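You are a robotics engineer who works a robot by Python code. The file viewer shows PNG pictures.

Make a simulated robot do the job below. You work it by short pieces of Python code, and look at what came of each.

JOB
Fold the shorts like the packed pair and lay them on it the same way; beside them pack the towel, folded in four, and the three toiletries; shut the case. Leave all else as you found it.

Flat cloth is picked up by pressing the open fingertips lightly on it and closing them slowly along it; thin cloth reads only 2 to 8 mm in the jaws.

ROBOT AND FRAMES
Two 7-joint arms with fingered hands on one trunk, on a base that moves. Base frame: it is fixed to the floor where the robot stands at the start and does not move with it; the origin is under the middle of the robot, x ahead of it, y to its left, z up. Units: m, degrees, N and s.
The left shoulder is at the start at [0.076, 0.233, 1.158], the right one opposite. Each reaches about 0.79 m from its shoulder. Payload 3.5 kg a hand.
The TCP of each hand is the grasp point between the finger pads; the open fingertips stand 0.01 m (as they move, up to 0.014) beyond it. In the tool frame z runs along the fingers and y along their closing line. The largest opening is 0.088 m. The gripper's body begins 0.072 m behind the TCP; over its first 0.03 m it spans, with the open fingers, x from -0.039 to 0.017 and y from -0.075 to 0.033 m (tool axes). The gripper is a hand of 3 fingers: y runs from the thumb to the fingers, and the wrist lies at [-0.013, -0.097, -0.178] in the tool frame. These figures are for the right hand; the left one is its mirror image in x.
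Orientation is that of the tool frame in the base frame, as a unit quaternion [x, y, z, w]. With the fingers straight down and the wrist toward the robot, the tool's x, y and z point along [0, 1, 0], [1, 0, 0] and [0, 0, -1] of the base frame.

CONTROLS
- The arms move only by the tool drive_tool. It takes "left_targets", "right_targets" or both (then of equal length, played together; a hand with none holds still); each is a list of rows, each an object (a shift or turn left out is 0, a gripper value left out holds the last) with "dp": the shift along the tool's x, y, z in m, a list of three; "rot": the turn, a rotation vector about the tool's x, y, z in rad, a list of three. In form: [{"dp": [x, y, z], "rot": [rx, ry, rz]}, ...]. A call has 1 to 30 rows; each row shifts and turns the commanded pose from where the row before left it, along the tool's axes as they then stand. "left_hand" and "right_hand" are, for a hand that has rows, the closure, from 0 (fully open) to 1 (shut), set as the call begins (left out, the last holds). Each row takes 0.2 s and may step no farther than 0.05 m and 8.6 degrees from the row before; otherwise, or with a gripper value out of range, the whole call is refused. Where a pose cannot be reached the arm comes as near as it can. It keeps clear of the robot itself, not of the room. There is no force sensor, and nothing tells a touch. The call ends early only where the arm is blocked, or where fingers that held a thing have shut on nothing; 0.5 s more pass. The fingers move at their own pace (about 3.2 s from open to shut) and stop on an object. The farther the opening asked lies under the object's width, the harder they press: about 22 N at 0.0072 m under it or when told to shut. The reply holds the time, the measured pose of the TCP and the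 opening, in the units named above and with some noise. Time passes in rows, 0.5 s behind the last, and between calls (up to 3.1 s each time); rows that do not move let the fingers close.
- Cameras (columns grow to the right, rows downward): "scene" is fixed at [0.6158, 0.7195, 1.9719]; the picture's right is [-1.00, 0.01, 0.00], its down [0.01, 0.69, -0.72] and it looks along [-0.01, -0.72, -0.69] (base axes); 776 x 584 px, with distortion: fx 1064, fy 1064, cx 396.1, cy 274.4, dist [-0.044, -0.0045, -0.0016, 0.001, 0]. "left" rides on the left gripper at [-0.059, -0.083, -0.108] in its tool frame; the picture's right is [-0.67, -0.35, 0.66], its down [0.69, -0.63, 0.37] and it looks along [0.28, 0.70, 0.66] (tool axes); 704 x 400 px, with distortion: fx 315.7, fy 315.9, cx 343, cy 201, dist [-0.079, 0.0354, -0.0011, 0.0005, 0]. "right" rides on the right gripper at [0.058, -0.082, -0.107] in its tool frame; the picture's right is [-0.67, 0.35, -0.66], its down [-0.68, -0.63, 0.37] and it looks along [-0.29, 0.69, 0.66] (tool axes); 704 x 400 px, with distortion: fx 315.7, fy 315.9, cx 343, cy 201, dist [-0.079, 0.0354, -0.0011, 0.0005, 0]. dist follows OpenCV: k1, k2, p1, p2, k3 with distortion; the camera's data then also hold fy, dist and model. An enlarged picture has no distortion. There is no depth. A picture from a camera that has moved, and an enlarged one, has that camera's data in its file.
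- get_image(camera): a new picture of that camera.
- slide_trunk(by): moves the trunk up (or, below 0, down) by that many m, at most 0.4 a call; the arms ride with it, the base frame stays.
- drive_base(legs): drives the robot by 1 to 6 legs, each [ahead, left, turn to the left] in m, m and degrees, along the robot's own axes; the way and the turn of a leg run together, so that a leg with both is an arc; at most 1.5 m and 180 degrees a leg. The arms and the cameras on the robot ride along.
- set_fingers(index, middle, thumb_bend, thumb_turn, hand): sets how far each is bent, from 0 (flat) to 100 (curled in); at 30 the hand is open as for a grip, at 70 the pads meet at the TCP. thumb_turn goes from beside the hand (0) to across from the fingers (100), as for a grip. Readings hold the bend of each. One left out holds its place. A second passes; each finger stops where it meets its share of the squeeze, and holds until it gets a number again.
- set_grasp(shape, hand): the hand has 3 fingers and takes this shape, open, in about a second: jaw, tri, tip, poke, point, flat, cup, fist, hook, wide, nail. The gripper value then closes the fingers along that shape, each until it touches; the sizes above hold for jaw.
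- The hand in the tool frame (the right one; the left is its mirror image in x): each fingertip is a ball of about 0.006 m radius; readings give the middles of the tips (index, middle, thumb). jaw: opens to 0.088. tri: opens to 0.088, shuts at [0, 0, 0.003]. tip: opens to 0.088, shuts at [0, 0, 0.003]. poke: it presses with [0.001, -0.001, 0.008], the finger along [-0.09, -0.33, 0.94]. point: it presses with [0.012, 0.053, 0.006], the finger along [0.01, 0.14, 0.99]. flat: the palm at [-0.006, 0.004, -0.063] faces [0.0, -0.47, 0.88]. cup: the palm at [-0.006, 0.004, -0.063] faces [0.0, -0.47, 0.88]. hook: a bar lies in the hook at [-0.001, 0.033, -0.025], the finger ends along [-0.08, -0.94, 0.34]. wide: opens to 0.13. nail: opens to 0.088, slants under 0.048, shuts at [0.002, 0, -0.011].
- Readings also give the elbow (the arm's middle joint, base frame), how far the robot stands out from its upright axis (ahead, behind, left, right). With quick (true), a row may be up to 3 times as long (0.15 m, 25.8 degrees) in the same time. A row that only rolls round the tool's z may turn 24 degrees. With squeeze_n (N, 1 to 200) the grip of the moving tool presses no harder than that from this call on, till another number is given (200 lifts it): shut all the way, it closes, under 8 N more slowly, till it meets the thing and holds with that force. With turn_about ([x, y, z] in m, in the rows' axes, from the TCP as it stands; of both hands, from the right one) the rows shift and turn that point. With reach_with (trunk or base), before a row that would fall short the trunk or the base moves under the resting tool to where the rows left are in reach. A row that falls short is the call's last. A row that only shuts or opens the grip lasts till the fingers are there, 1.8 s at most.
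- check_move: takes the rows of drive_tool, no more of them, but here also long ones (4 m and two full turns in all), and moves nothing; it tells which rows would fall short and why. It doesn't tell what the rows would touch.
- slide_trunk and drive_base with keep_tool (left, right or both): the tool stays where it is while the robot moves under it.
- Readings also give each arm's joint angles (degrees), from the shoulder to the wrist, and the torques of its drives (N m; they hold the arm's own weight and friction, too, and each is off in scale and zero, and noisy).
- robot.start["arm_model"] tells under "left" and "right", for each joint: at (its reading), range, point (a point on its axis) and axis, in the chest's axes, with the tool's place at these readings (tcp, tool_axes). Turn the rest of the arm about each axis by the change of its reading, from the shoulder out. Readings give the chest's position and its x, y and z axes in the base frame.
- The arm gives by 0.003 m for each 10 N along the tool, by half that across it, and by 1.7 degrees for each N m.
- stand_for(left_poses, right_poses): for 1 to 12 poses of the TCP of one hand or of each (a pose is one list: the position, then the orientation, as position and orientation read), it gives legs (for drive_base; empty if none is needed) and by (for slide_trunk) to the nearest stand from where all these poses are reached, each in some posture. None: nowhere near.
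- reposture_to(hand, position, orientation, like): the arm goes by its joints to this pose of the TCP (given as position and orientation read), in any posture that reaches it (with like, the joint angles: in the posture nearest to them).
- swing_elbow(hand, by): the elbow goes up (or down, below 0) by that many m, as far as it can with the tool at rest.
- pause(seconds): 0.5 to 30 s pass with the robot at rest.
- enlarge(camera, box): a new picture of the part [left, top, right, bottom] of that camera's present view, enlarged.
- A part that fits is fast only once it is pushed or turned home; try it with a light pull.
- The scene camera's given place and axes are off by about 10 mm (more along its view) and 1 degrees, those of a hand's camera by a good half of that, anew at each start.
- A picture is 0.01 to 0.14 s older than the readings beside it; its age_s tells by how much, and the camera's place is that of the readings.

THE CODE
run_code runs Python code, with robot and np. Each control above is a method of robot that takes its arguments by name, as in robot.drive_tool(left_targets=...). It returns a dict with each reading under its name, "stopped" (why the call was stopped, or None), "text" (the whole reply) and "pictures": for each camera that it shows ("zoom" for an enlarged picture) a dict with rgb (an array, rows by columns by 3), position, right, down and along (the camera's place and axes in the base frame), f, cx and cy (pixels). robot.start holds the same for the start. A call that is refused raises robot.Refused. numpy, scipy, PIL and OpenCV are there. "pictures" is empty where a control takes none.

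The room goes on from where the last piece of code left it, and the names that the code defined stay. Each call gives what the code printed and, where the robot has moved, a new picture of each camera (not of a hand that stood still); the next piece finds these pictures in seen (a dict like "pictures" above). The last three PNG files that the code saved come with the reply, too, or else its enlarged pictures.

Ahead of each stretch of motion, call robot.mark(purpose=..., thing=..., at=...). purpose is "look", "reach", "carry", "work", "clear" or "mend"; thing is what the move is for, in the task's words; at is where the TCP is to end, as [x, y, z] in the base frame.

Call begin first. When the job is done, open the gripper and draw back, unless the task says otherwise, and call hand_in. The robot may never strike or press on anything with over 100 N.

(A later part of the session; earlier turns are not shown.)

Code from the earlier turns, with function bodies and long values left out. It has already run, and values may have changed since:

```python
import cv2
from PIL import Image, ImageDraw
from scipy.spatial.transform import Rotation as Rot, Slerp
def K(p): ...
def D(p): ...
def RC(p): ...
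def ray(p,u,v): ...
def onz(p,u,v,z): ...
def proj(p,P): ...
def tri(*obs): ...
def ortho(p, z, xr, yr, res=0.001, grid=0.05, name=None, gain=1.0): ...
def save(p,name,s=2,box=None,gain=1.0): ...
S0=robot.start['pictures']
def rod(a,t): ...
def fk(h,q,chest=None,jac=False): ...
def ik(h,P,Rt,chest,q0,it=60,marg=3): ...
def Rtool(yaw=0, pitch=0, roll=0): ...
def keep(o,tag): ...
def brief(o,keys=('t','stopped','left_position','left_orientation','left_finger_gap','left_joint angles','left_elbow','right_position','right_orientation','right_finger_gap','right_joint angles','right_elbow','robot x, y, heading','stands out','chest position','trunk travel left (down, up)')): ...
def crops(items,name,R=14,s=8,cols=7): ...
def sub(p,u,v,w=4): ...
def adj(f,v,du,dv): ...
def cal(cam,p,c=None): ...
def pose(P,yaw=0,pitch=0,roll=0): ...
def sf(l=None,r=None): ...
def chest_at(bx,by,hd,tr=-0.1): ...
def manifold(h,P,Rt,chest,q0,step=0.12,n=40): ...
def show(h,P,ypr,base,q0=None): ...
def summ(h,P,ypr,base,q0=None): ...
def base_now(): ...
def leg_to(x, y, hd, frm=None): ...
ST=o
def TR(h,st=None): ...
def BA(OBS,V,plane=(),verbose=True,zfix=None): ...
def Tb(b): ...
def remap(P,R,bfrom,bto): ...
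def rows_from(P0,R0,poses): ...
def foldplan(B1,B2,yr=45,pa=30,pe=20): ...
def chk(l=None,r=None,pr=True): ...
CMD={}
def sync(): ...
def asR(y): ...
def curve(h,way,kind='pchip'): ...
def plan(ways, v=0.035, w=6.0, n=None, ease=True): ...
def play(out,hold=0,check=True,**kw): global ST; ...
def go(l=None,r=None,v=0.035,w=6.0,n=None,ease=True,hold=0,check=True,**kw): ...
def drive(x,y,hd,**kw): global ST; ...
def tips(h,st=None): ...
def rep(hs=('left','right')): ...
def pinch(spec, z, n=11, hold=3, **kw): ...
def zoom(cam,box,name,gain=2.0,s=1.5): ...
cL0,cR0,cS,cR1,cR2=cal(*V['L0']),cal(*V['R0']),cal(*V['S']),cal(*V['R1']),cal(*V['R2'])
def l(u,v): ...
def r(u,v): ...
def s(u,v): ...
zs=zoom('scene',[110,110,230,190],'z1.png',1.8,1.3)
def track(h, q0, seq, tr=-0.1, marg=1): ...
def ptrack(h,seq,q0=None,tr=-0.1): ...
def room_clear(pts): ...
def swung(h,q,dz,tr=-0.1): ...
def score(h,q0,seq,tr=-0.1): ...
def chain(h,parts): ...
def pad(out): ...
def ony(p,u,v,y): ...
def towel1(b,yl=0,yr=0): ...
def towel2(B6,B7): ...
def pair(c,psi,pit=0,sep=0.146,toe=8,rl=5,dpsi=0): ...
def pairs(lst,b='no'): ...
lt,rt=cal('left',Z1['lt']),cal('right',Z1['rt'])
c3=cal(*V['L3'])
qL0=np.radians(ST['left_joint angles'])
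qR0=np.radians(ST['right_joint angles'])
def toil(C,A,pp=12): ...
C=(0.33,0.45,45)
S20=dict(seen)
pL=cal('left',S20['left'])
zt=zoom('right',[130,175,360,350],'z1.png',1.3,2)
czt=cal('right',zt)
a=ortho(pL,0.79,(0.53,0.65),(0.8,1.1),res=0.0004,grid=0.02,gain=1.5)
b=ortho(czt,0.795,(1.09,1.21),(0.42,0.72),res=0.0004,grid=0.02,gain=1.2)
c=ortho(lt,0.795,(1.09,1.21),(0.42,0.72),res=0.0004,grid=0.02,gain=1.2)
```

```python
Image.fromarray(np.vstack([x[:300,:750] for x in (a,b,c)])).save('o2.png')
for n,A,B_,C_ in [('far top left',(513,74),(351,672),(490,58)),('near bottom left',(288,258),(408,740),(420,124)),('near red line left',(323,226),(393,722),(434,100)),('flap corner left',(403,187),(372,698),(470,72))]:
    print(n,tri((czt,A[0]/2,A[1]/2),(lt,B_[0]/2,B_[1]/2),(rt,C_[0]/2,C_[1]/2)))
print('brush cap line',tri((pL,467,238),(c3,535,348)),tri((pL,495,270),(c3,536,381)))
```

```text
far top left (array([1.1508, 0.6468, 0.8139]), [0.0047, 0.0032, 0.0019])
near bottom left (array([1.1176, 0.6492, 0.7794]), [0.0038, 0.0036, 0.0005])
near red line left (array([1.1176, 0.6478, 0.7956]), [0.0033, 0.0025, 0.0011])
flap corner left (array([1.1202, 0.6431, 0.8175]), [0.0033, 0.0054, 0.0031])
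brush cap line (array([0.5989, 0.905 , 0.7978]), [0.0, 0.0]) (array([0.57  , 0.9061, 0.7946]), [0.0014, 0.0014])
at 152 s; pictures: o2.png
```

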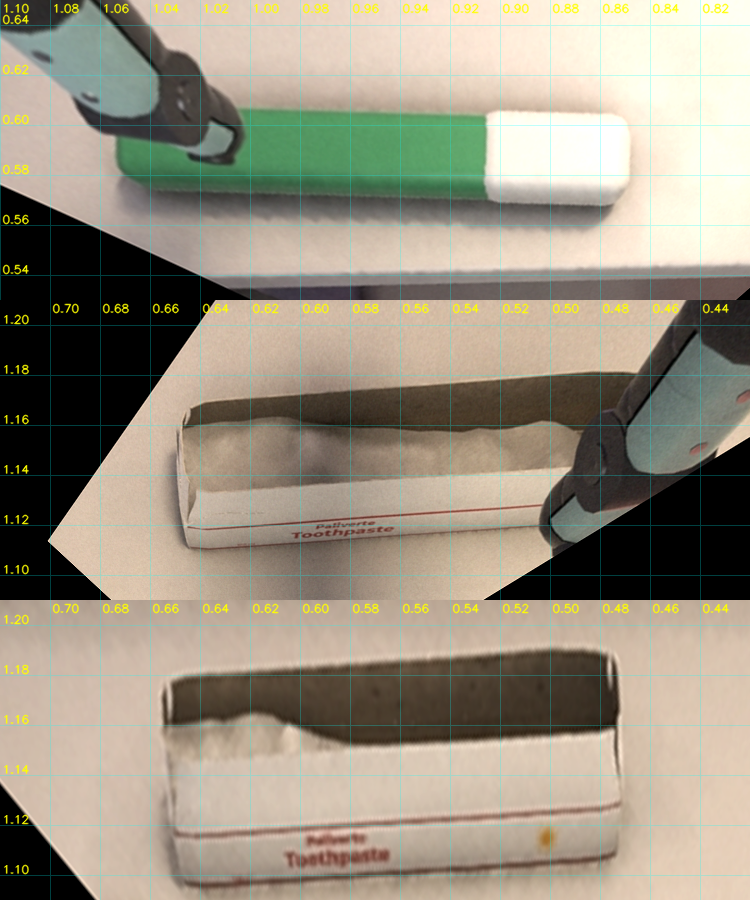

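```python
robot.mark(purpose='reach',thing='toothbrush case and toothpaste',at=[0.586,0.953,0.793])
o=go([([0.585,0.953,0.84],(-1.3,0,0)),([0.586,0.953,0.7935],(-1.3,0,0))],[([1.138,0.558,0.86],(3,3,0)),([1.14,0.558,0.803],(3,3,0))],v=0.025,left_hand=0.35,right_hand=0.25); rep()
if o is not None and not o['stopped']:
    o=play({h:[CMD[h]]*8 for h in ('left','right')},check=False,left_hand=1.0,right_hand=1.0,squeeze_n=12); rep()
    print(ST['left_fingertips'],ST['right_fingertips'])
    if 0.02<ST['left_finger_gap']<0.04 and 0.025<ST['right_finger_gap']<0.045:
        robot.mark(purpose='carry',thing='toothbrush case and toothpaste',at=[0.62,0.93,0.96])
        o=go([([0.587,0.953,0.84],None),([0.64,0.90,0.96],(12,0,0))],[([1.138,0.558,0.85],None),([1.05,0.56,0.96],(15,3,0))],v=0.03)
```

```text
left at [0.5862 0.9526 0.7937] err mm [ 0.2 -0.4  0.2] deg 0.3 gap 0.0562 q [51.5, 62.7, -30.3, 116.4, 89.9, -78.4, 30.5] elbow [0.205, 0.98, 0.919]
right at [1.1408 0.5577 0.8032] err mm [ 0.8 -0.3  0.2] deg 0.2 gap 0.0644 q [105.5, 81.7, -110.4, 82.7, -131.9, 57.7, -111.2] elbow [0.879, 0.324, 1.098]
["left joints allow a turn about the tool's z of: [110.0, -90.0]", "right joints allow a turn about the tool's z of: [80.0, -30.0]"]
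   left dz mm 0.2 tips z [0.7908 0.79   0.792 ] tq [9.9, 7.06, 5.78, 1.8, -0.02, 0.29, -0.11] [44.0, 44.0, 45.0, 99.0]
   right dz mm 0.2 tips z [0.8029 0.802  0.7992] tq [12.26, 3.26, 4.93, -2.04, -0.26, -0.02, 0.01] [40.0, 40.0, 41.0, 99.0]
left at [0.5859 0.9526 0.7937] err mm [-0.1 -0.4  0.2] deg 0.2 gap 0.0272 q [51.5, 62.6, -30.3, 116.4, 89.9, -78.4, 30.4] elbow [0.205, 0.98, 0.919]
right at [1.1405 0.5574 0.8043] err mm [ 0.5 -0.6  1.3] deg 0.4 gap 0.0358 q [105.6, 81.8, -110.4, 82.7, -132.0, 57.8, -111.2] elbow [0.879, 0.324, 1.098]
["left joints allow a turn about the tool's z of: [110.0, -90.0]", "right joints allow a turn about the tool's z of: [80.0, -30.0]"]
   left dz mm 0.2 tips z [0.7905 0.7904 0.7914] tq [9.88, 6.95, 5.95, 1.88, -0.06, 0.34, -0.1] [60.0, 60.0, 57.0, 100.0]
   right dz mm 1.3 tips z [0.8021 0.8034 0.8011] tq [10.82, 2.71, 4.57, -1.95, -0.1, -0.02, -0.02] [55.0, 54.0, 52.0, 100.0]
[[-0.0036, 0.0171, 0.0032], [0.0094, 0.0182, 0.0033], [0.0005, -0.0207, 0.0023]] [[0.0052, 0.0232, 0.0036], [-0.009, 0.0231, 0.0022], [-0.0003, -0.0242, 0.0018]]
left at [0.6404 0.8994 0.96  ] err mm [ 0.4 -0.6  0. ] deg 0.3 gap 0.0266 q [87.6, 61.7, -41.6, 117.7, 104.7, -99.6, 70.7] elbow [0.297, 1.003, 1.034]
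right at [1.0509 0.5593 0.9605] err mm [ 0.9 -0.7  0.5] deg 0.5 gap 0.032 q [127.1, 98.1, -105.3, 105.4, -130.4, 79.7, -134.6] elbow [0.842, 0.249, 1.146]
["left joints allow a turn about the tool's z of: [90.0, -120.0]", "right joints allow a turn about the tool's z of: [140.0, -30.0]"]
at 160 s; pictures: scene, right, left
```

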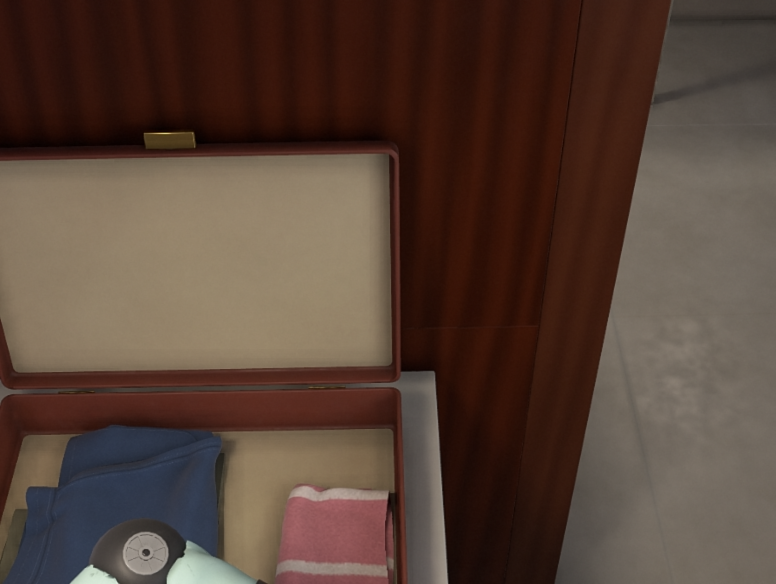

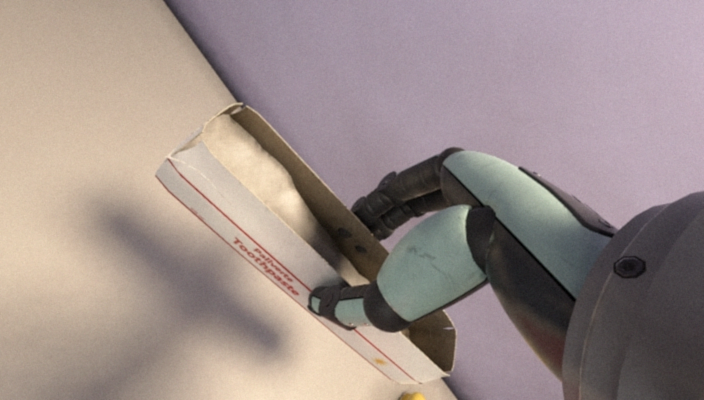

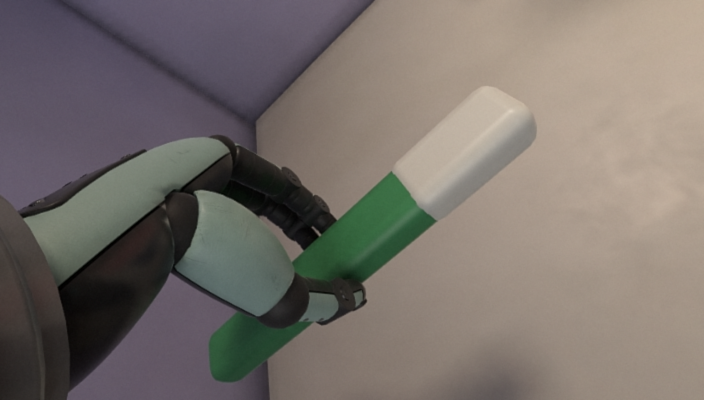

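```python
qL0=np.radians(ST['left_joint angles']); qR0=np.radians(ST['right_joint angles'])
cl=([0.66,0.89,0.97],(30,0,0)); cr=([0.925,0.68,0.97],(42,3,0))
best=None
for A in [(0.25,0.34,-8),(0.22,0.33,-5),(0.28,0.33,-12),(0.24,0.31,-3),(0.26,0.36,-5)]:
    sl=[cl+(None,),([0.79,0.1,0.95],(-2,0,0),A),([0.795,0.042,0.90],(-2,0,0),A),([0.795,0.042,0.80],(-2,0,0),A),([0.78,0.07,0.95],(-2,0,0),A)]
    sr=[cr+(None,),([0.828,-0.062,0.92],(1,3,0),A),([0.831,-0.062,0.81],(1,3,0),A),([0.82,-0.06,0.93],(-3,3,0),A),([0.66,-0.09,1.0],(-20,0,0),A)]
    print(A,np.round(score('left',qL0,sl),3),np.round(score('right',qR0,sr),3))
    chk([sl[0]]*4+[sl[0]]+sl[1:],sr+[sr[-1]]*4)
```

```text
(0.25, 0.34, -8) [0.    8.552 0.063] [ 0.    12.727  0.035]
    ["left: row 7, 8, 9 (row 7: the arm would meet the robot's body; short by 0.036 m and 0.0 degrees; the last pose is in reach with the trunk moved by 0.05 m"]
(0.22, 0.33, -5) [0.053 2.899 0.066] [ 0.    11.887  0.029]
    ["left: row 7, 8, 9 (row 7: the arm would meet the robot's body; short by 0.064 m and 0.0 degrees; no clear posture reaches the last pose from here; it does with the base 0.0 m ahead and -0.1 to the left; it does with the tool turned by [1.0, -15.0, 0.0] degrees about the base axes"]
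(0.28, 0.33, -12) [ 0.    22.824  0.063] [ 0.    12.482  0.022]
    ok
(0.24, 0.31, -3) [0.    6.416 0.063] [ 0.    12.059  0.011]
    ["left: row 7, 8, 9 (row 7: the arm would meet the robot's body; short by 0.047 m and 0.0 degrees; no clear posture reaches the last pose from here; it does with the base -0.071 m ahead and -0.071 to the left; it does with the tool turned by [11.0, -10.0, 0.0] degrees about the base axes"]
(0.26, 0.36, -5) [0.065 1.    0.063] [0.    8.822 0.056]
    ["left: row 6, 7, 8, 9 (row 6: the arm would meet the robot's body; short by 0.012 m and 1.0 degrees; no clear posture reaches the last pose from here; it does with the base 0.0 m ahead and -0.1 to the left; it does with the tool turned by [-10.0, -11.0, 0.0] degrees about the base axes"]
at 160 s; pictures: scene
```

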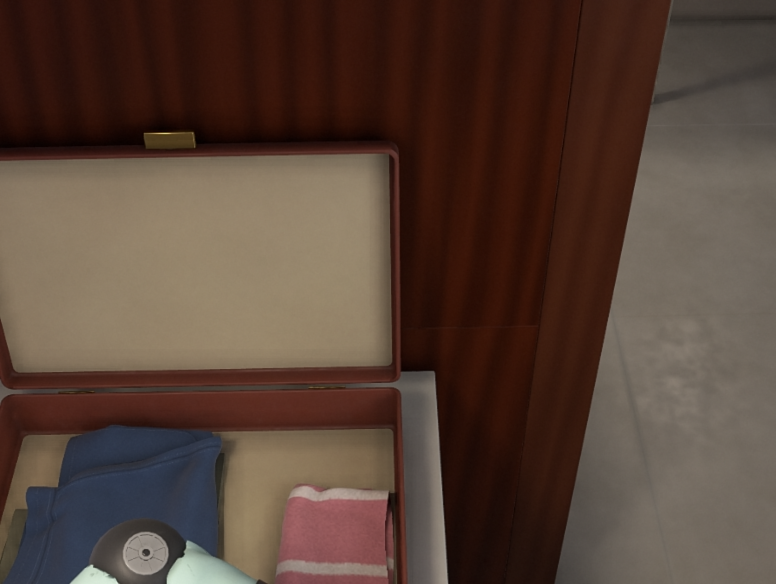

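```python
A=(0.28,0.34,-14)
sl=[cl+(None,),([0.79,0.1,0.95],(-2,0,0),A),([0.795,0.042,0.90],(-2,0,0),A),([0.795,0.042,0.80],(-2,0,0),A),([0.78,0.07,0.95],(-2,0,0),A)]
sr=[cr+(None,),([0.828,-0.062,0.92],(1,3,0),A),([0.831,-0.062,0.81],(1,3,0),A),([0.82,-0.06,0.93],(-3,3,0),A),([0.68,-0.09,1.0],(-20,0,0),A)]
print(np.round(score('left',qL0,sl),3),np.round(score('right',qR0,sr),3)); m=chk([sl[0]]*5+sl[1:],sr+[sr[-1]]*4)
if not m:
    robot.mark(purpose='carry',thing='toothpaste',at=[0.831,-0.062,0.811])
    o=go([cl],[cr],v=0.04,w=7)
    drive(*A)
    o=go(None,[([0.828,-0.058,0.94],(1,3,0)),([0.831,-0.06,0.885],(1,3,0))],v=0.03)
```

```text
[ 0.    23.841  0.063] [ 0.    15.013  0.033]
    ok
left at [0.6601 0.8896 0.9694] err mm [ 0.1 -0.4 -0.6] deg 0.3 gap 0.0257 q [97.7, 57.6, -51.2, 116.5, 103.4, -109.8, 98.3] elbow [0.333, 0.994, 1.065]
right at [0.926  0.6794 0.9706] err mm [ 1.  -0.6  0.6] deg 0.3 gap 0.032 q [130.0, 86.0, -101.4, 115.3, -123.9, 73.0, -135.4] elbow [0.854, 0.309, 1.169]
["left joints allow a turn about the tool's z of: [110.0, -90.0]", "right joints allow a turn about the tool's z of: [340.0, -20.0]"]
base [0.2821, 0.3391, -14.4] stopped None L [0.8251, 0.2898, 0.9697] 0.0254 [0.745, 0.624, 1.065] R [0.783, -0.0463, 0.9703] 0.0313 [0.429, -0.176, 1.168]
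right at [ 0.8317 -0.0598  0.8846] err mm [ 0.7  0.2 -0.4] deg 0.3 gap 0.0313 q [113.9, 80.7, -99.6, 103.2, -114.1, 48.3, -150.6] elbow [0.463, -0.179, 1.127]
["right joints allow a turn about the tool's z of: [180.0, -10.0]"]
at 167 s; pictures: scene, right, left
```

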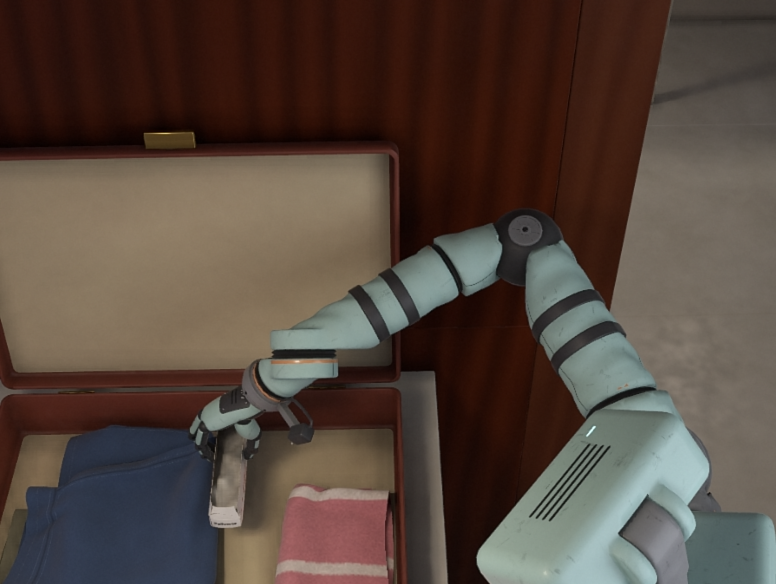

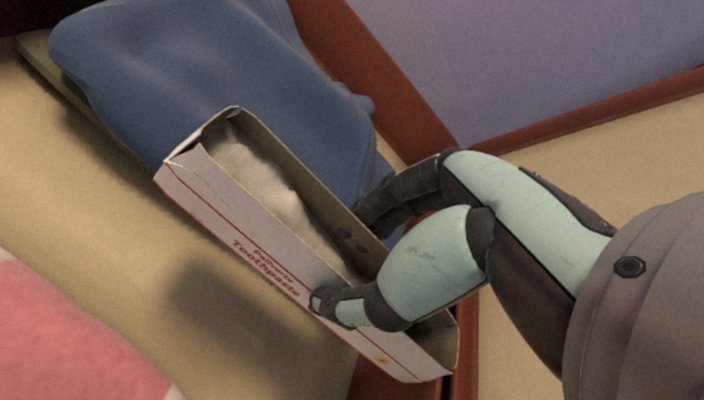

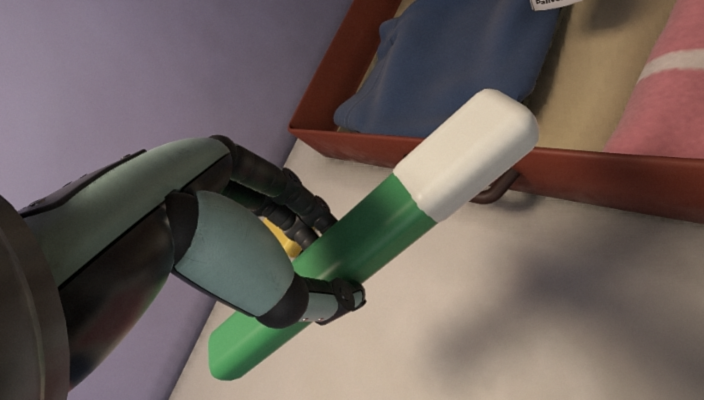

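```python
pR=cal('right',seen['right']); cS=cal('scene',seen['scene'])
e1=tri((pR,153,179),(cS,242,527)); print(e1, onz(pR,153,179,0.861),onz(pR,405,382,0.861), tri((pR,240,107),(cS,210,503)))
```

```text
(array([0.8099, 0.0307, 0.8577]), [0.0032, 0.0032]) [0.8114 0.029  0.861 ] [ 0.8169 -0.1461  0.861 ] (array([0.842 , 0.025 , 0.8983]), [0.0005, 0.0005])
at 167 s; pictures: none, as the robot has not moved
```

```python
o=go(None,[([0.83,-0.06,0.83],None),([0.83,-0.06,0.8105],None)],v=0.018); rep(['right'])
robot.mark(purpose='clear',thing='toothpaste',at=[0.68,-0.09,1.0])
o=play({'right':[CMD['right']]*3},check=False,right_hand=0.47)
pr_=chain('right',[([([0.828,-0.06,0.87],None)],0.025,False),([([0.80,-0.07,0.94],(-5,3,0)),([0.67,-0.09,1.0],(-20,0,0))],0.04,True)])
pl_=chain('left',[([([0.80,0.17,0.95],(-8,0,0))],0.03,True)])
N=len(pr_); pl_=[CMD['left']]*(N-len(pl_))+pl_
o=play({'left':pl_,'right':pr_})
```

```text
right at [ 0.8301 -0.059   0.8127] err mm [0.1 1.  2.2] deg 0.2 gap 0.0313 q [106.6, 77.3, -102.6, 102.8, -124.6, 40.0, -138.3] elbow [0.478, -0.179, 1.1]
["right joints allow a turn about the tool's z of: [180.0, -10.0]"]
   right dz mm 2.2 tips z [0.8107 0.8105 0.8095] tq [10.76, 2.31, 4.95, -1.69, -0.06, -0.2, -0.05] [57.0, 56.0, 55.0, 100.0]
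right at [ 0.8303 -0.0595  0.8105] err mm [0.3 0.5 0. ] deg 0.2 gap 0.0463 q [106.3, 77.2, -102.6, 102.7, -124.7, 39.8, -138.1] elbow [0.479, -0.179, 1.099]
["right joints allow a turn about the tool's z of: [180.0, -10.0]"]
left at [0.8001 0.1706 0.9504] err mm [0.1 0.6 0.4] deg 0.2 gap 0.0254 q [114.9, 33.9, -69.9, 99.0, 106.2, -120.8, 134.6] elbow [0.748, 0.481, 1.104]
right at [ 0.6699 -0.0898  0.999 ] err mm [-0.1  0.2 -1. ] deg 0.2 gap 0.0464 q [133.2, 108.3, -94.7, 129.2, -120.5, 87.5, -149.1] elbow [0.319, -0.2, 1.14]
["left joints allow a turn about the tool's z of: [150.0, -60.0]", "right joints allow a turn about the tool's z of: [320.0, -20.0]"]
at 173 s; pictures: scene, right, left
```

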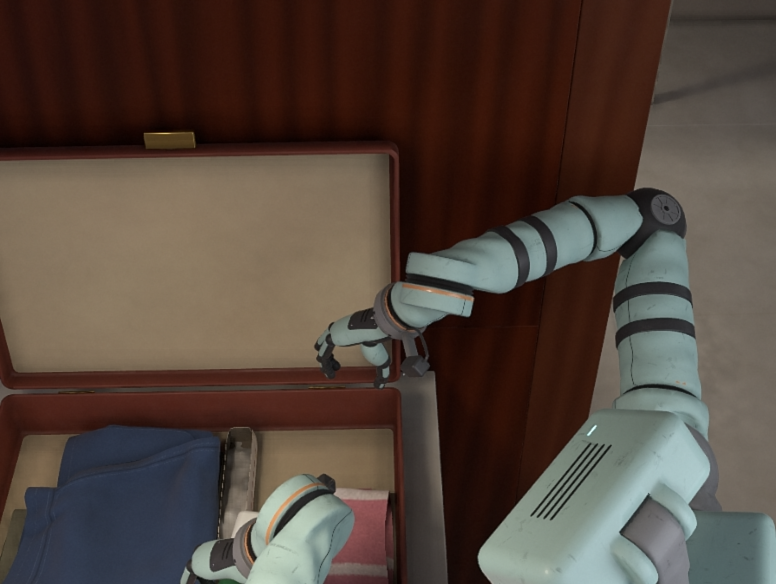

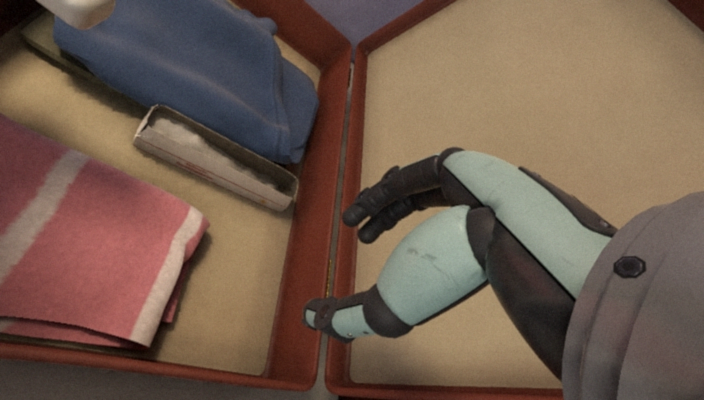

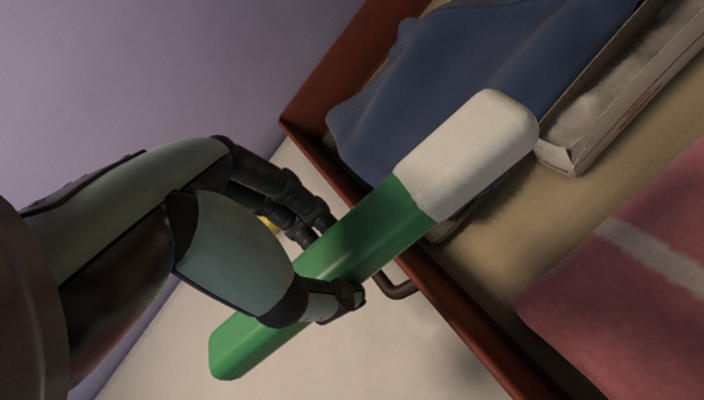

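```python
S21=dict(seen); pL=cal('left',S21['left']); pR=cal('right',S21['right'])
P,R=TR('left'); im=np.clip(S21['left']['rgb']*1.6,0,255).astype(np.uint8); im=cv2.resize(im,None,fx=2,fy=2)
cs=np.array([[x,y,z] for x in(-0.103,0.099) for y in(-0.015,0.015) for z in(-0.005,0.015)]); uv=proj(pL,cs@R.T+P)*2
for i in range(8):
    for j in range(i):
        if (np.abs(cs[i]-cs[j])>0).sum()==1: cv2.line(im,tuple(uv[i].astype(int)),tuple(uv[j].astype(int)),(255,255,0),1,cv2.LINE_AA)
Image.fromarray(im).save('c.png')
print('carton near bottom',tri((pL,577,176),(pR,133,144)),onz(pR,283,212,0.786))
ortho(pR,0.795,(0.6,0.9),(-0.2,0.2),res=0.0005,grid=0.02,gain=1.6,name='o.png');
```

```text
carton near bottom (array([0.8141, 0.0299, 0.7814]), [0.0005, 0.0005]) [ 0.8176 -0.1535  0.786 ]
at 173 s; pictures: c.png, o.png
```

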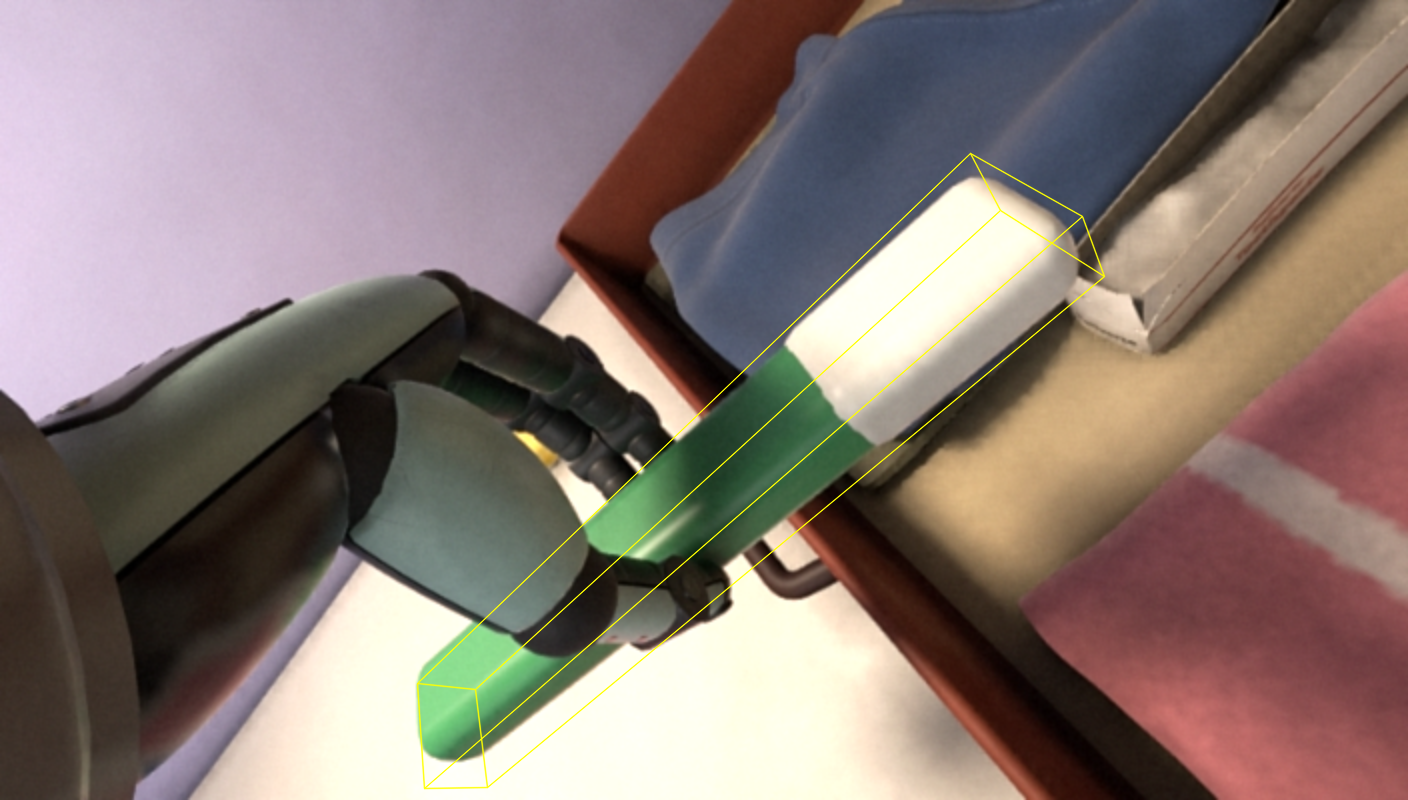

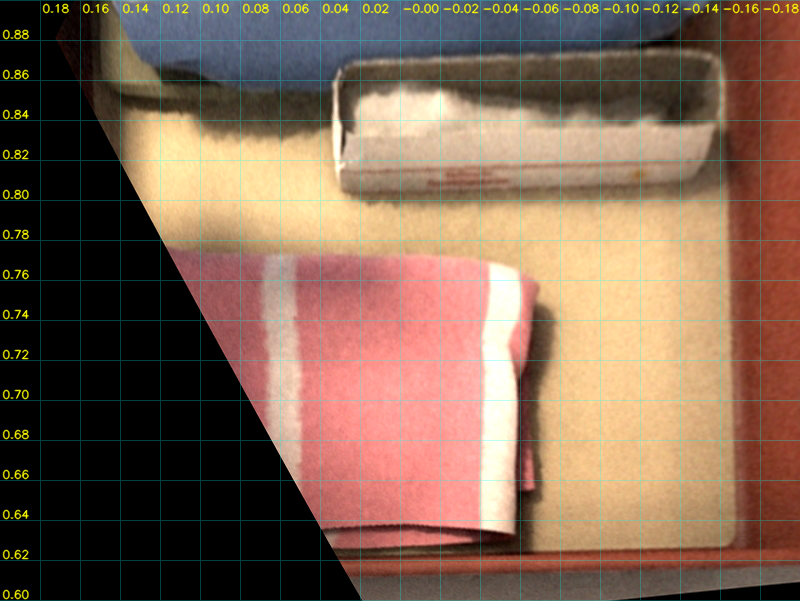

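```python
robot.mark(purpose='carry',thing='toothbrush case',at=[0.7935,0.048,0.802])
o=go([([0.794,0.06,0.915],(-2,0,0)),([0.7935,0.048,0.86],(-2,0,0)),([0.7935,0.048,0.8012],(-2,0,0))],None,v=0.022); rep(['left'])
if o is not None and not o['stopped'] and TR('left')[0][2]<0.806:
    robot.mark(purpose='clear',thing='toothbrush case',at=[0.82,0.2,0.98])
    o=play({'left':[CMD['left']]*3},check=False,left_hand=0.55)
    o=play({'left':chain('left',[([([0.7935,0.049,0.86],None)],0.025,False),([([0.795,0.08,0.93],(-8,0,0)),([0.82,0.22,0.99],(-30,0,0))],0.04,True)])})
```

```text
left at [0.7941 0.0476 0.8082] err mm [ 0.6 -0.4  7. ] deg 0.6 gap 0.0259 q [108.0, 3.9, -79.2, 63.9, 85.1, -105.9, 130.9] elbow [0.696, 0.352, 1.019]
["left joints allow a turn about the tool's z of: [120.0, -10.0]"]
   left dz mm 7.0 tips z [0.8055 0.8061 0.805 ] tq [6.42, 1.58, 1.19, 0.25, 1.26, 0.62, -0.27] [62.0, 62.0, 56.0, 100.0]
at 176 s; pictures: scene, left
```

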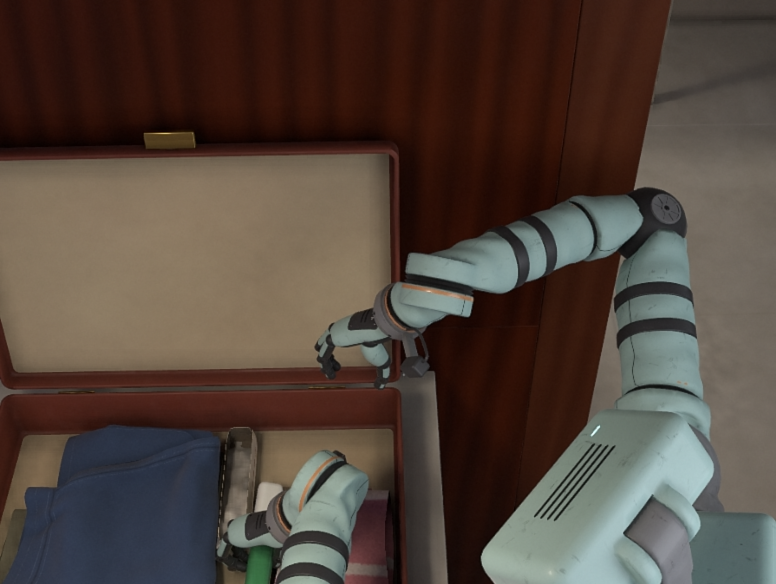

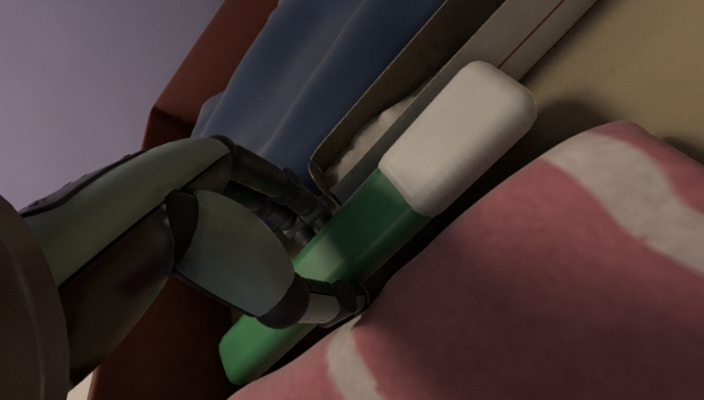

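```python
robot.mark(purpose='clear',thing='toothbrush case',at=[0.82,0.22,0.99])
P,R=CMD['left']
o=play({'left':[(np.array([0.795,0.048,0.8075]),R),(np.array([0.7965,0.048,0.8085]),R),(np.array([0.7975,0.048,0.809]),R),(np.array([0.7975,0.048,0.809]),R)]},check=False,left_hand=0.55)
o=play({'left':chain('left',[([([0.797,0.05,0.86],None)],0.025,False),([([0.795,0.08,0.93],(-8,0,0)),([0.82,0.22,0.99],(-30,0,0))],0.04,True)])})
```

```text
left at [0.7977 0.0476 0.8094] err mm [ 0.2 -0.4  0.4] deg 0.2 gap 0.04 q [108.2, 4.1, -78.8, 63.5, 85.6, -105.9, 130.1] elbow [0.697, 0.352, 1.02]
["left joints allow a turn about the tool's z of: [120.0, -10.0]"]
left at [0.8202 0.2202 0.9899] err mm [ 0.2  0.2 -0.1] deg 0.2 gap 0.0394 q [105.6, 45.7, -55.3, 105.7, 103.3, -111.9, 100.5] elbow [0.756, 0.555, 1.083]
["left joints allow a turn about the tool's z of: [110.0, -90.0]"]
at 180 s; pictures: scene, left
```

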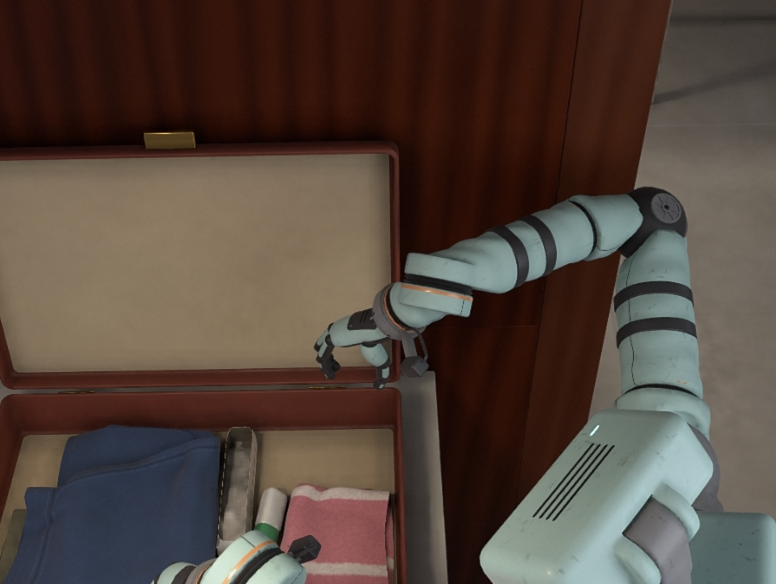

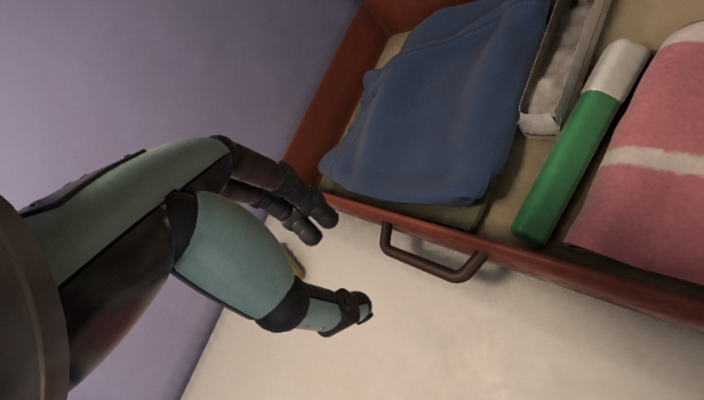

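```python
S22=dict(seen); cS=cal('scene',S22['scene'])
def vline(*obs):
    A=[];b=[]
    for p,pts in obs:
        for u,v in pts:
            d=ray(p,u,v); n=np.array([-d[1],d[0]]); n/=np.linalg.norm(n); A.append(n); b.append(n@np.array(p['position'])[:2])
    x=np.linalg.lstsq(np.array(A),np.array(b),rcond=None)[0]; return x,np.round(np.array(A)@x-b,3)
print('front edge',vline((cS,[(671,2),(622,255),(557,580)]),(cR0,[(200,366),(400,362),(560,359)])))
print('groove',vline((cS,[(581,5),(563,160),(546,305)]),(cR0,[(200,313),(370,259),(700,141)])))
zr0=cal('right',S0['right']); czs=cal('scene',zs)
print('tab corners',tri((czs,285/1.3,237/1.3),(cR0,449.5,42.5)),tri((czs,705/1.3,230/1.3),(cR0,447,49.5)))
for y in (-0.265,-0.272): print([ony(czs,u/1.3,v/1.3,y).round(4) for u,v in [(283,243),(700,236),(300,372),(718,364),(290,220)]])
crops([('tab R0',cR0,444,50)],'c.png',R=25,s=16,cols=1)
```

```text
front edge (array([ 0.3164, -0.3109]), array([-0.004, -0.001,  0.005, -0.   , -0.001,  0.001]))
groove (array([ 0.4156, -0.3056]), array([-0.004, -0.   ,  0.004, -0.004,  0.002,  0.002]))
tab corners (array([ 0.9166, -0.2698,  1.2228]), [0.002, 0.002]) (array([ 0.8574, -0.2681,  1.2256]), [0.0022, 0.0022])
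[array([ 0.9158, -0.265 ,  1.2229]), array([ 0.8575, -0.265 ,  1.2242]), array([ 0.9172, -0.265 ,  1.2002]), array([ 0.858 , -0.265 ,  1.2018]), array([ 0.9142, -0.265 ,  1.2269])]
[array([ 0.9179, -0.272 ,  1.2176]), array([ 0.8592, -0.272 ,  1.2189]), array([ 0.9193, -0.272 ,  1.1947]), array([ 0.8597, -0.272 ,  1.1963]), array([ 0.9163, -0.272 ,  1.2216])]
at 180 s; pictures: c.png
```

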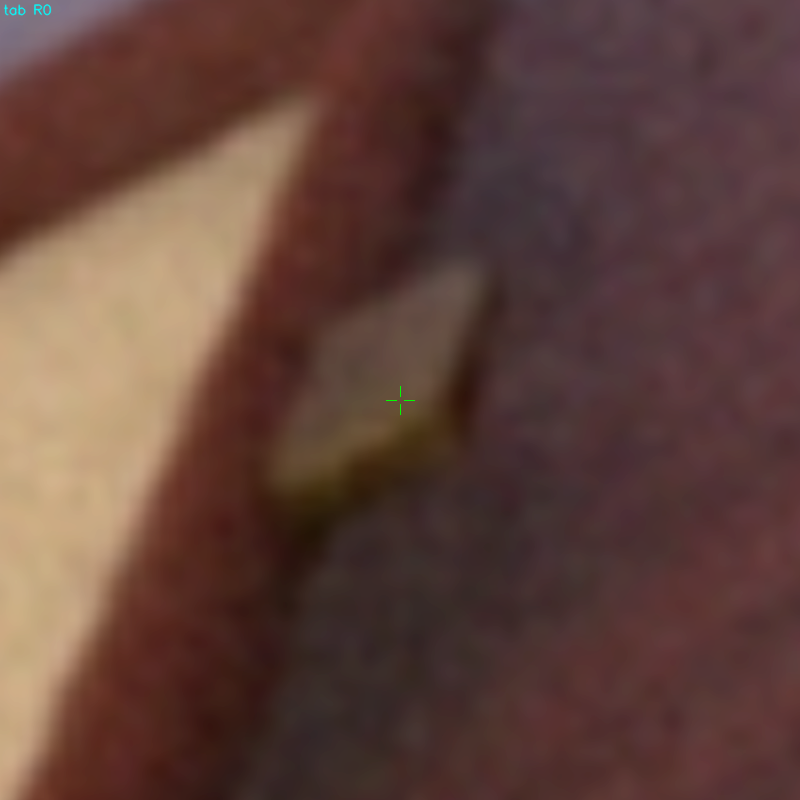

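```python
qL0=np.radians(ST['left_joint angles']); qR0=np.radians(ST['right_joint angles'])
def soap(A,b=0):
    return [([1.10,0.32,0.92],(-102,0,0),A),([1.123,0.304,0.80],(-102,0,0),A),([1.10,0.304,0.95],(-102,0,0),A),([0.70,-0.08,0.95],(-88,0,0),A),([0.70,-0.107,0.81],(-88,0,0),A),([0.70,-0.10,0.95],(-88,0,0),A)]
def park(A): 
    P,R=remap([0.36,-0.24,1.03],Rtool(0,0,0),(0,0,0),A); return (P,(A[2],0,0),A)
for A in [(0.38,0.33,-45),(0.38,0.28,-40),(0.38,0.25,-30),(0.38,0.33,-55),(0.36,0.25,-45),(0.38,0.2,-35),(0.38,0.3,-35)]:
    print(A,np.round(score('left',qL0,soap(A)),3),np.round(score('right',qR0,[park(A)]),3)); chk([(TR('left')[0],(-30,0,0),None)]+soap(A),[park(A)]*7)
```

```text
(0.38, 0.33, -45) [ 0.    14.71   0.014] [0.007 1.    0.089]
    ok
(0.38, 0.28, -40) [ 0.    13.261  0.014] [0.007 1.    0.016]
    ok
(0.38, 0.25, -30) [ 0.    17.363  0.014] [ 0.007  1.    -0.079]
    ok
(0.38, 0.33, -55) [0.026 1.    0.037] [0.007 1.    0.16 ]
    ok
(0.36, 0.25, -45) [0.    7.045 0.014] [0.007 1.    0.039]
    ok
(0.38, 0.2, -35) [0.    8.593 0.014] [ 0.007  1.    -0.081]
    ok
(0.38, 0.3, -35) [ 0.    19.103  0.014] [ 0.007  1.    -0.016]
    ok
at 180 s; pictures: scene
```

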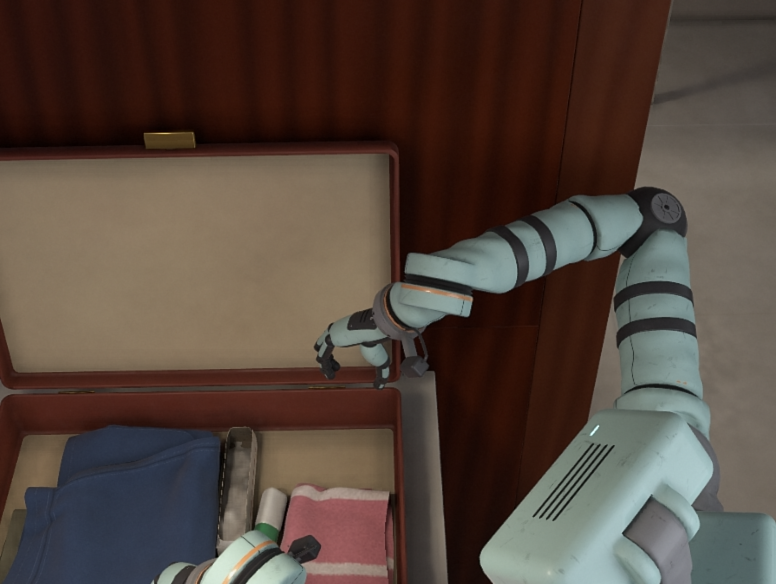

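```python
HY,HZ,CY=-0.176,0.862,1.3   # hinge at x=0.887, case turned by CY degrees
def Rlid(p,beta): return Rtool(-90+CY,p,0)@Rot.from_euler('y',beta,degrees=True).as_matrix()
print(Rlid(30,30)[:,2])
def lidpt(th,r=0.364):
    t=np.radians(th); d=r*np.cos(t); return np.array([0.887-np.sin(np.radians(CY))*d,HY+d,HZ+r*np.sin(t)])
def lidseq(A,beta,p0=35,p1=65):
    s=[(lidpt(105)+[0,0.04,0.06],Rlid(p0,beta),A)]
    for th in (105,85,65,45,25,2): s.append((lidpt(th),Rlid(p0+(p1-p0)*(105-th)/103,beta),A))
    s.append((lidpt(2)+[-0.02,0.05,0.03],Rlid(p1,beta),A)); return s
A2=(0.38,0.33,-45)
qs=track('left',qL0,soap(A2))[-1][0]
for tr in (-0.1,0.0):
  for A in [A2,(0.38,0.25,-45),(0.38,0.18,-45),(0.38,0.18,-60),(0.38,0.25,-35),(0.38,0.12,-55)]:
    print(tr,A,[ (beta,)+tuple(np.round(score('left',qs,lidseq(A,beta),tr),3).tolist()) for beta in (0,20,35)])
```

```text
[ 0.5097 -0.4216 -0.75  ]
-0.1 (0.38, 0.33, -45) [(0, 0.039, 10.065, 0.027), (20, 0.266, 1.0, -0.055), (35, 0.034, 1.0, 0.025)]
-0.1 (0.38, 0.25, -45) [(0, 0.0, 6.516, -0.06), (20, 0.018, 1.0, 0.025), (35, 0.044, 1.0, 0.018)]
-0.1 (0.38, 0.18, -45) [(0, 0.0, 2.138, -0.06), (20, 0.011, 1.0, 0.024), (35, 0.043, 1.0, 0.017)]
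-0.1 (0.38, 0.18, -60) [(0, 0.03, 1.0, -0.06), (20, 0.013, 1.0, -0.06), (35, 0.248, 1.0, 0.034)]
-0.1 (0.38, 0.25, -35) [(0, 0.014, 11.27, -0.06), (20, 0.009, 1.0, 0.024), (35, 0.028, 1.0, 0.019)]
-0.1 (0.38, 0.12, -55) [(0, 0.045, 1.0, -0.06), (20, 0.019, 1.0, -0.06), (35, 0.029, 1.0, -0.06)]
0.0 (0.38, 0.33, -45) [(0, 0.049, 15.324, 0.027), (20, 0.226, 1.0, -0.055), (35, 0.259, 1.0, -0.055)]
0.0 (0.38, 0.25, -45) [(0, 0.0, 13.146, 0.021), (20, 0.0, 5.239, 0.024), (35, 0.014, 1.0, 0.017)]
0.0 (0.38, 0.18, -45) [(0, 0.0, 4.553, 0.021), (20, 0.0, 2.372, 0.024), (35, 0.016, 1.0, 0.017)]
0.0 (0.38, 0.18, -60) [(0, 0.015, 1.0, 0.013), (20, 0.012, 1.0, 0.024), (35, 0.056, 1.0, 0.018)]
0.0 (0.38, 0.25, -35) [(0, 0.018, 14.854, 0.023), (20, 0.0, 12.025, 0.024), (35, 0.0, 5.386, 0.017)]
0.0 (0.38, 0.12, -55) [(0, 0.031, 1.0, 0.024), (20, 0.004, 1.0, 0.024), (35, 0.056, 1.0, 0.032)]
at 180 s; pictures: none, as the robot has not moved
```

```python
A2=(0.38,0.27,-43)
print(np.round(score('left',qL0,soap(A2)),3)); qs=track('left',qL0,soap(A2))[-1][0]
for beta in (8,15): print(np.round(score('left',qs,lidseq(A2,beta),0.0),3))
for rel,yaw in [([0.40,-0.22,1.03],0),([0.40,-0.28,1.03],-10),([0.42,-0.2,1.05],10),([0.33,-0.33,1.05],-10)]:
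    P,R=remap(rel,Rtool(yaw,0,0),(0,0,0),A2); s_=[(P,(A2[2]+yaw,0,0),A2)]
    ptrack('right',s_); print(np.round(score('right',qR0,s_),3)); chk(None,s_)
```

```text
[0.    9.692 0.014]
[ 0.    14.781  0.027]
[ 0.    10.645  0.026]
    r [ 0.523 -0.164  1.03 ] (-43, 0, 0) [ 142  100  -87  142 -115   98 -137]  elbow [ 0.18 -0.22  1.17] wrist [ 0.44 -0.11  1.21]
[0.    1.587 0.06 ]
    ok
    r [ 0.482 -0.208  1.03 ] (-53, 0, 0) [ 141  110  -87  142 -120  105 -142]  elbow [ 0.14 -0.21  1.15] wrist [ 0.41 -0.14  1.21]
[0.    2.408 0.068]
    ok
    r [ 0.551 -0.163  1.05 ] (-33, 0, 0) [ 142   96  -86  136 -109   92 -146]  elbow [ 0.2  -0.23  1.18] wrist [ 0.46 -0.12  1.23]
[0.    8.302 0.047]
    ok
    r [ 0.396 -0.196  1.05 ] (-53, 0, 0) [  94  141  -38  143  -90   86 -156]  elbow [ 0.05 -0.08  1.16] wrist [ 0.33 -0.13  1.23]
[0.    1.    0.108]
    ok
at 180 s; pictures: scene
```

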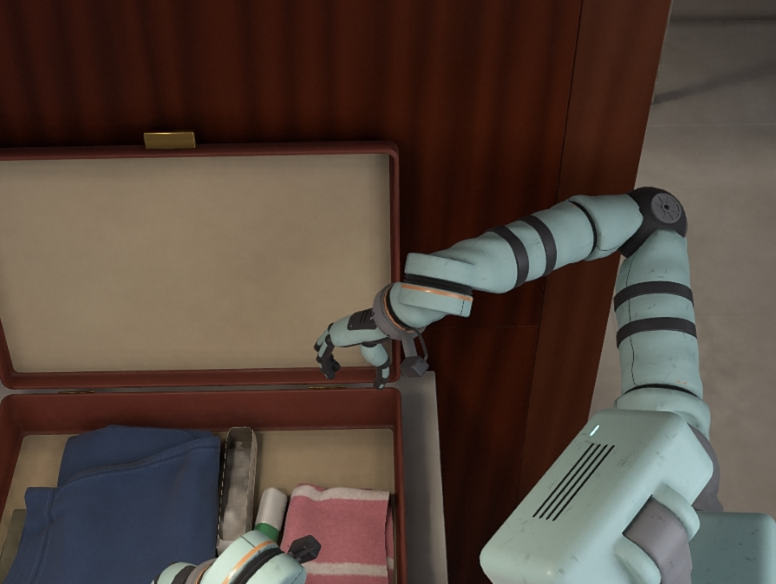

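```python
robot.mark(purpose='reach',thing='soap box',at=[1.123,0.304,0.80])
pr=remap([0.39,-0.24,1.04],Rtool(5,0,0),(0,0,0),base_now())
pl=remap([1.06,0.30,0.96],Rtool(-95,0,3),A2,base_now()); print(pl[0],pr[0])
ptrack('right',[(pr[0],pr[1],None)]); ptrack('left',[(pl[0],pl[1],None)])
o=go([pl],[pr],v=0.042,w=7,left_hand=0.0)
if o is not None and not o['stopped']:
    drive(*A2)
    o=go([([1.11,0.32,0.90],(-102,0,4))],None,v=0.03)
```

```text
[0.8648 0.6909 0.96  ] [0.6002 0.0097 1.04  ]
    r [0.6  0.01 1.04]  [ 143  107  -86  142 -110   97 -148]  elbow [ 0.31 -0.19  1.15] wrist [0.5  0.01 1.22]
    l [0.865 0.691 0.96 ]  [  18   91   22   86  147 -104  -16]  elbow [0.57 0.82 1.03] wrist [0.83 0.78 1.14]
left at [0.8655 0.6928 0.9591] err mm [ 0.7  1.9 -0.9] deg 0.2 gap 0.0821 q [18.3, 89.3, 22.8, 86.4, 146.3, -104.7, -14.6] elbow [0.565, 0.823, 1.028]
right at [0.5997 0.0104 1.0395] err mm [-0.5  0.7 -0.5] deg 0.4 gap 0.0464 q [141.8, 107.9, -83.7, 142.9, -109.9, 97.9, -147.7] elbow [0.313, -0.195, 1.155]
["left joints allow a turn about the tool's z of: [20.0, -170.0]", "right joints allow a turn about the tool's z of: [320.0, -20.0]"]
base [0.3794, 0.2697, -42.9] stopped None L [1.0603, 0.2996, 0.9593] 0.0821 [0.86, 0.559, 1.028] R [0.499, -0.1706, 1.0397] 0.0464 [0.149, -0.213, 1.155]
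left at [1.1096 0.319  0.8999] err mm [-0.4 -1.  -0.1] deg 0.1 gap 0.0821 q [31.1, 83.0, 9.1, 70.9, 144.8, -110.8, -30.8] elbow [0.878, 0.531, 0.998]
["left joints allow a turn about the tool's z of: [30.0, -190.0]"]
at 188 s; pictures: scene, right, left
```

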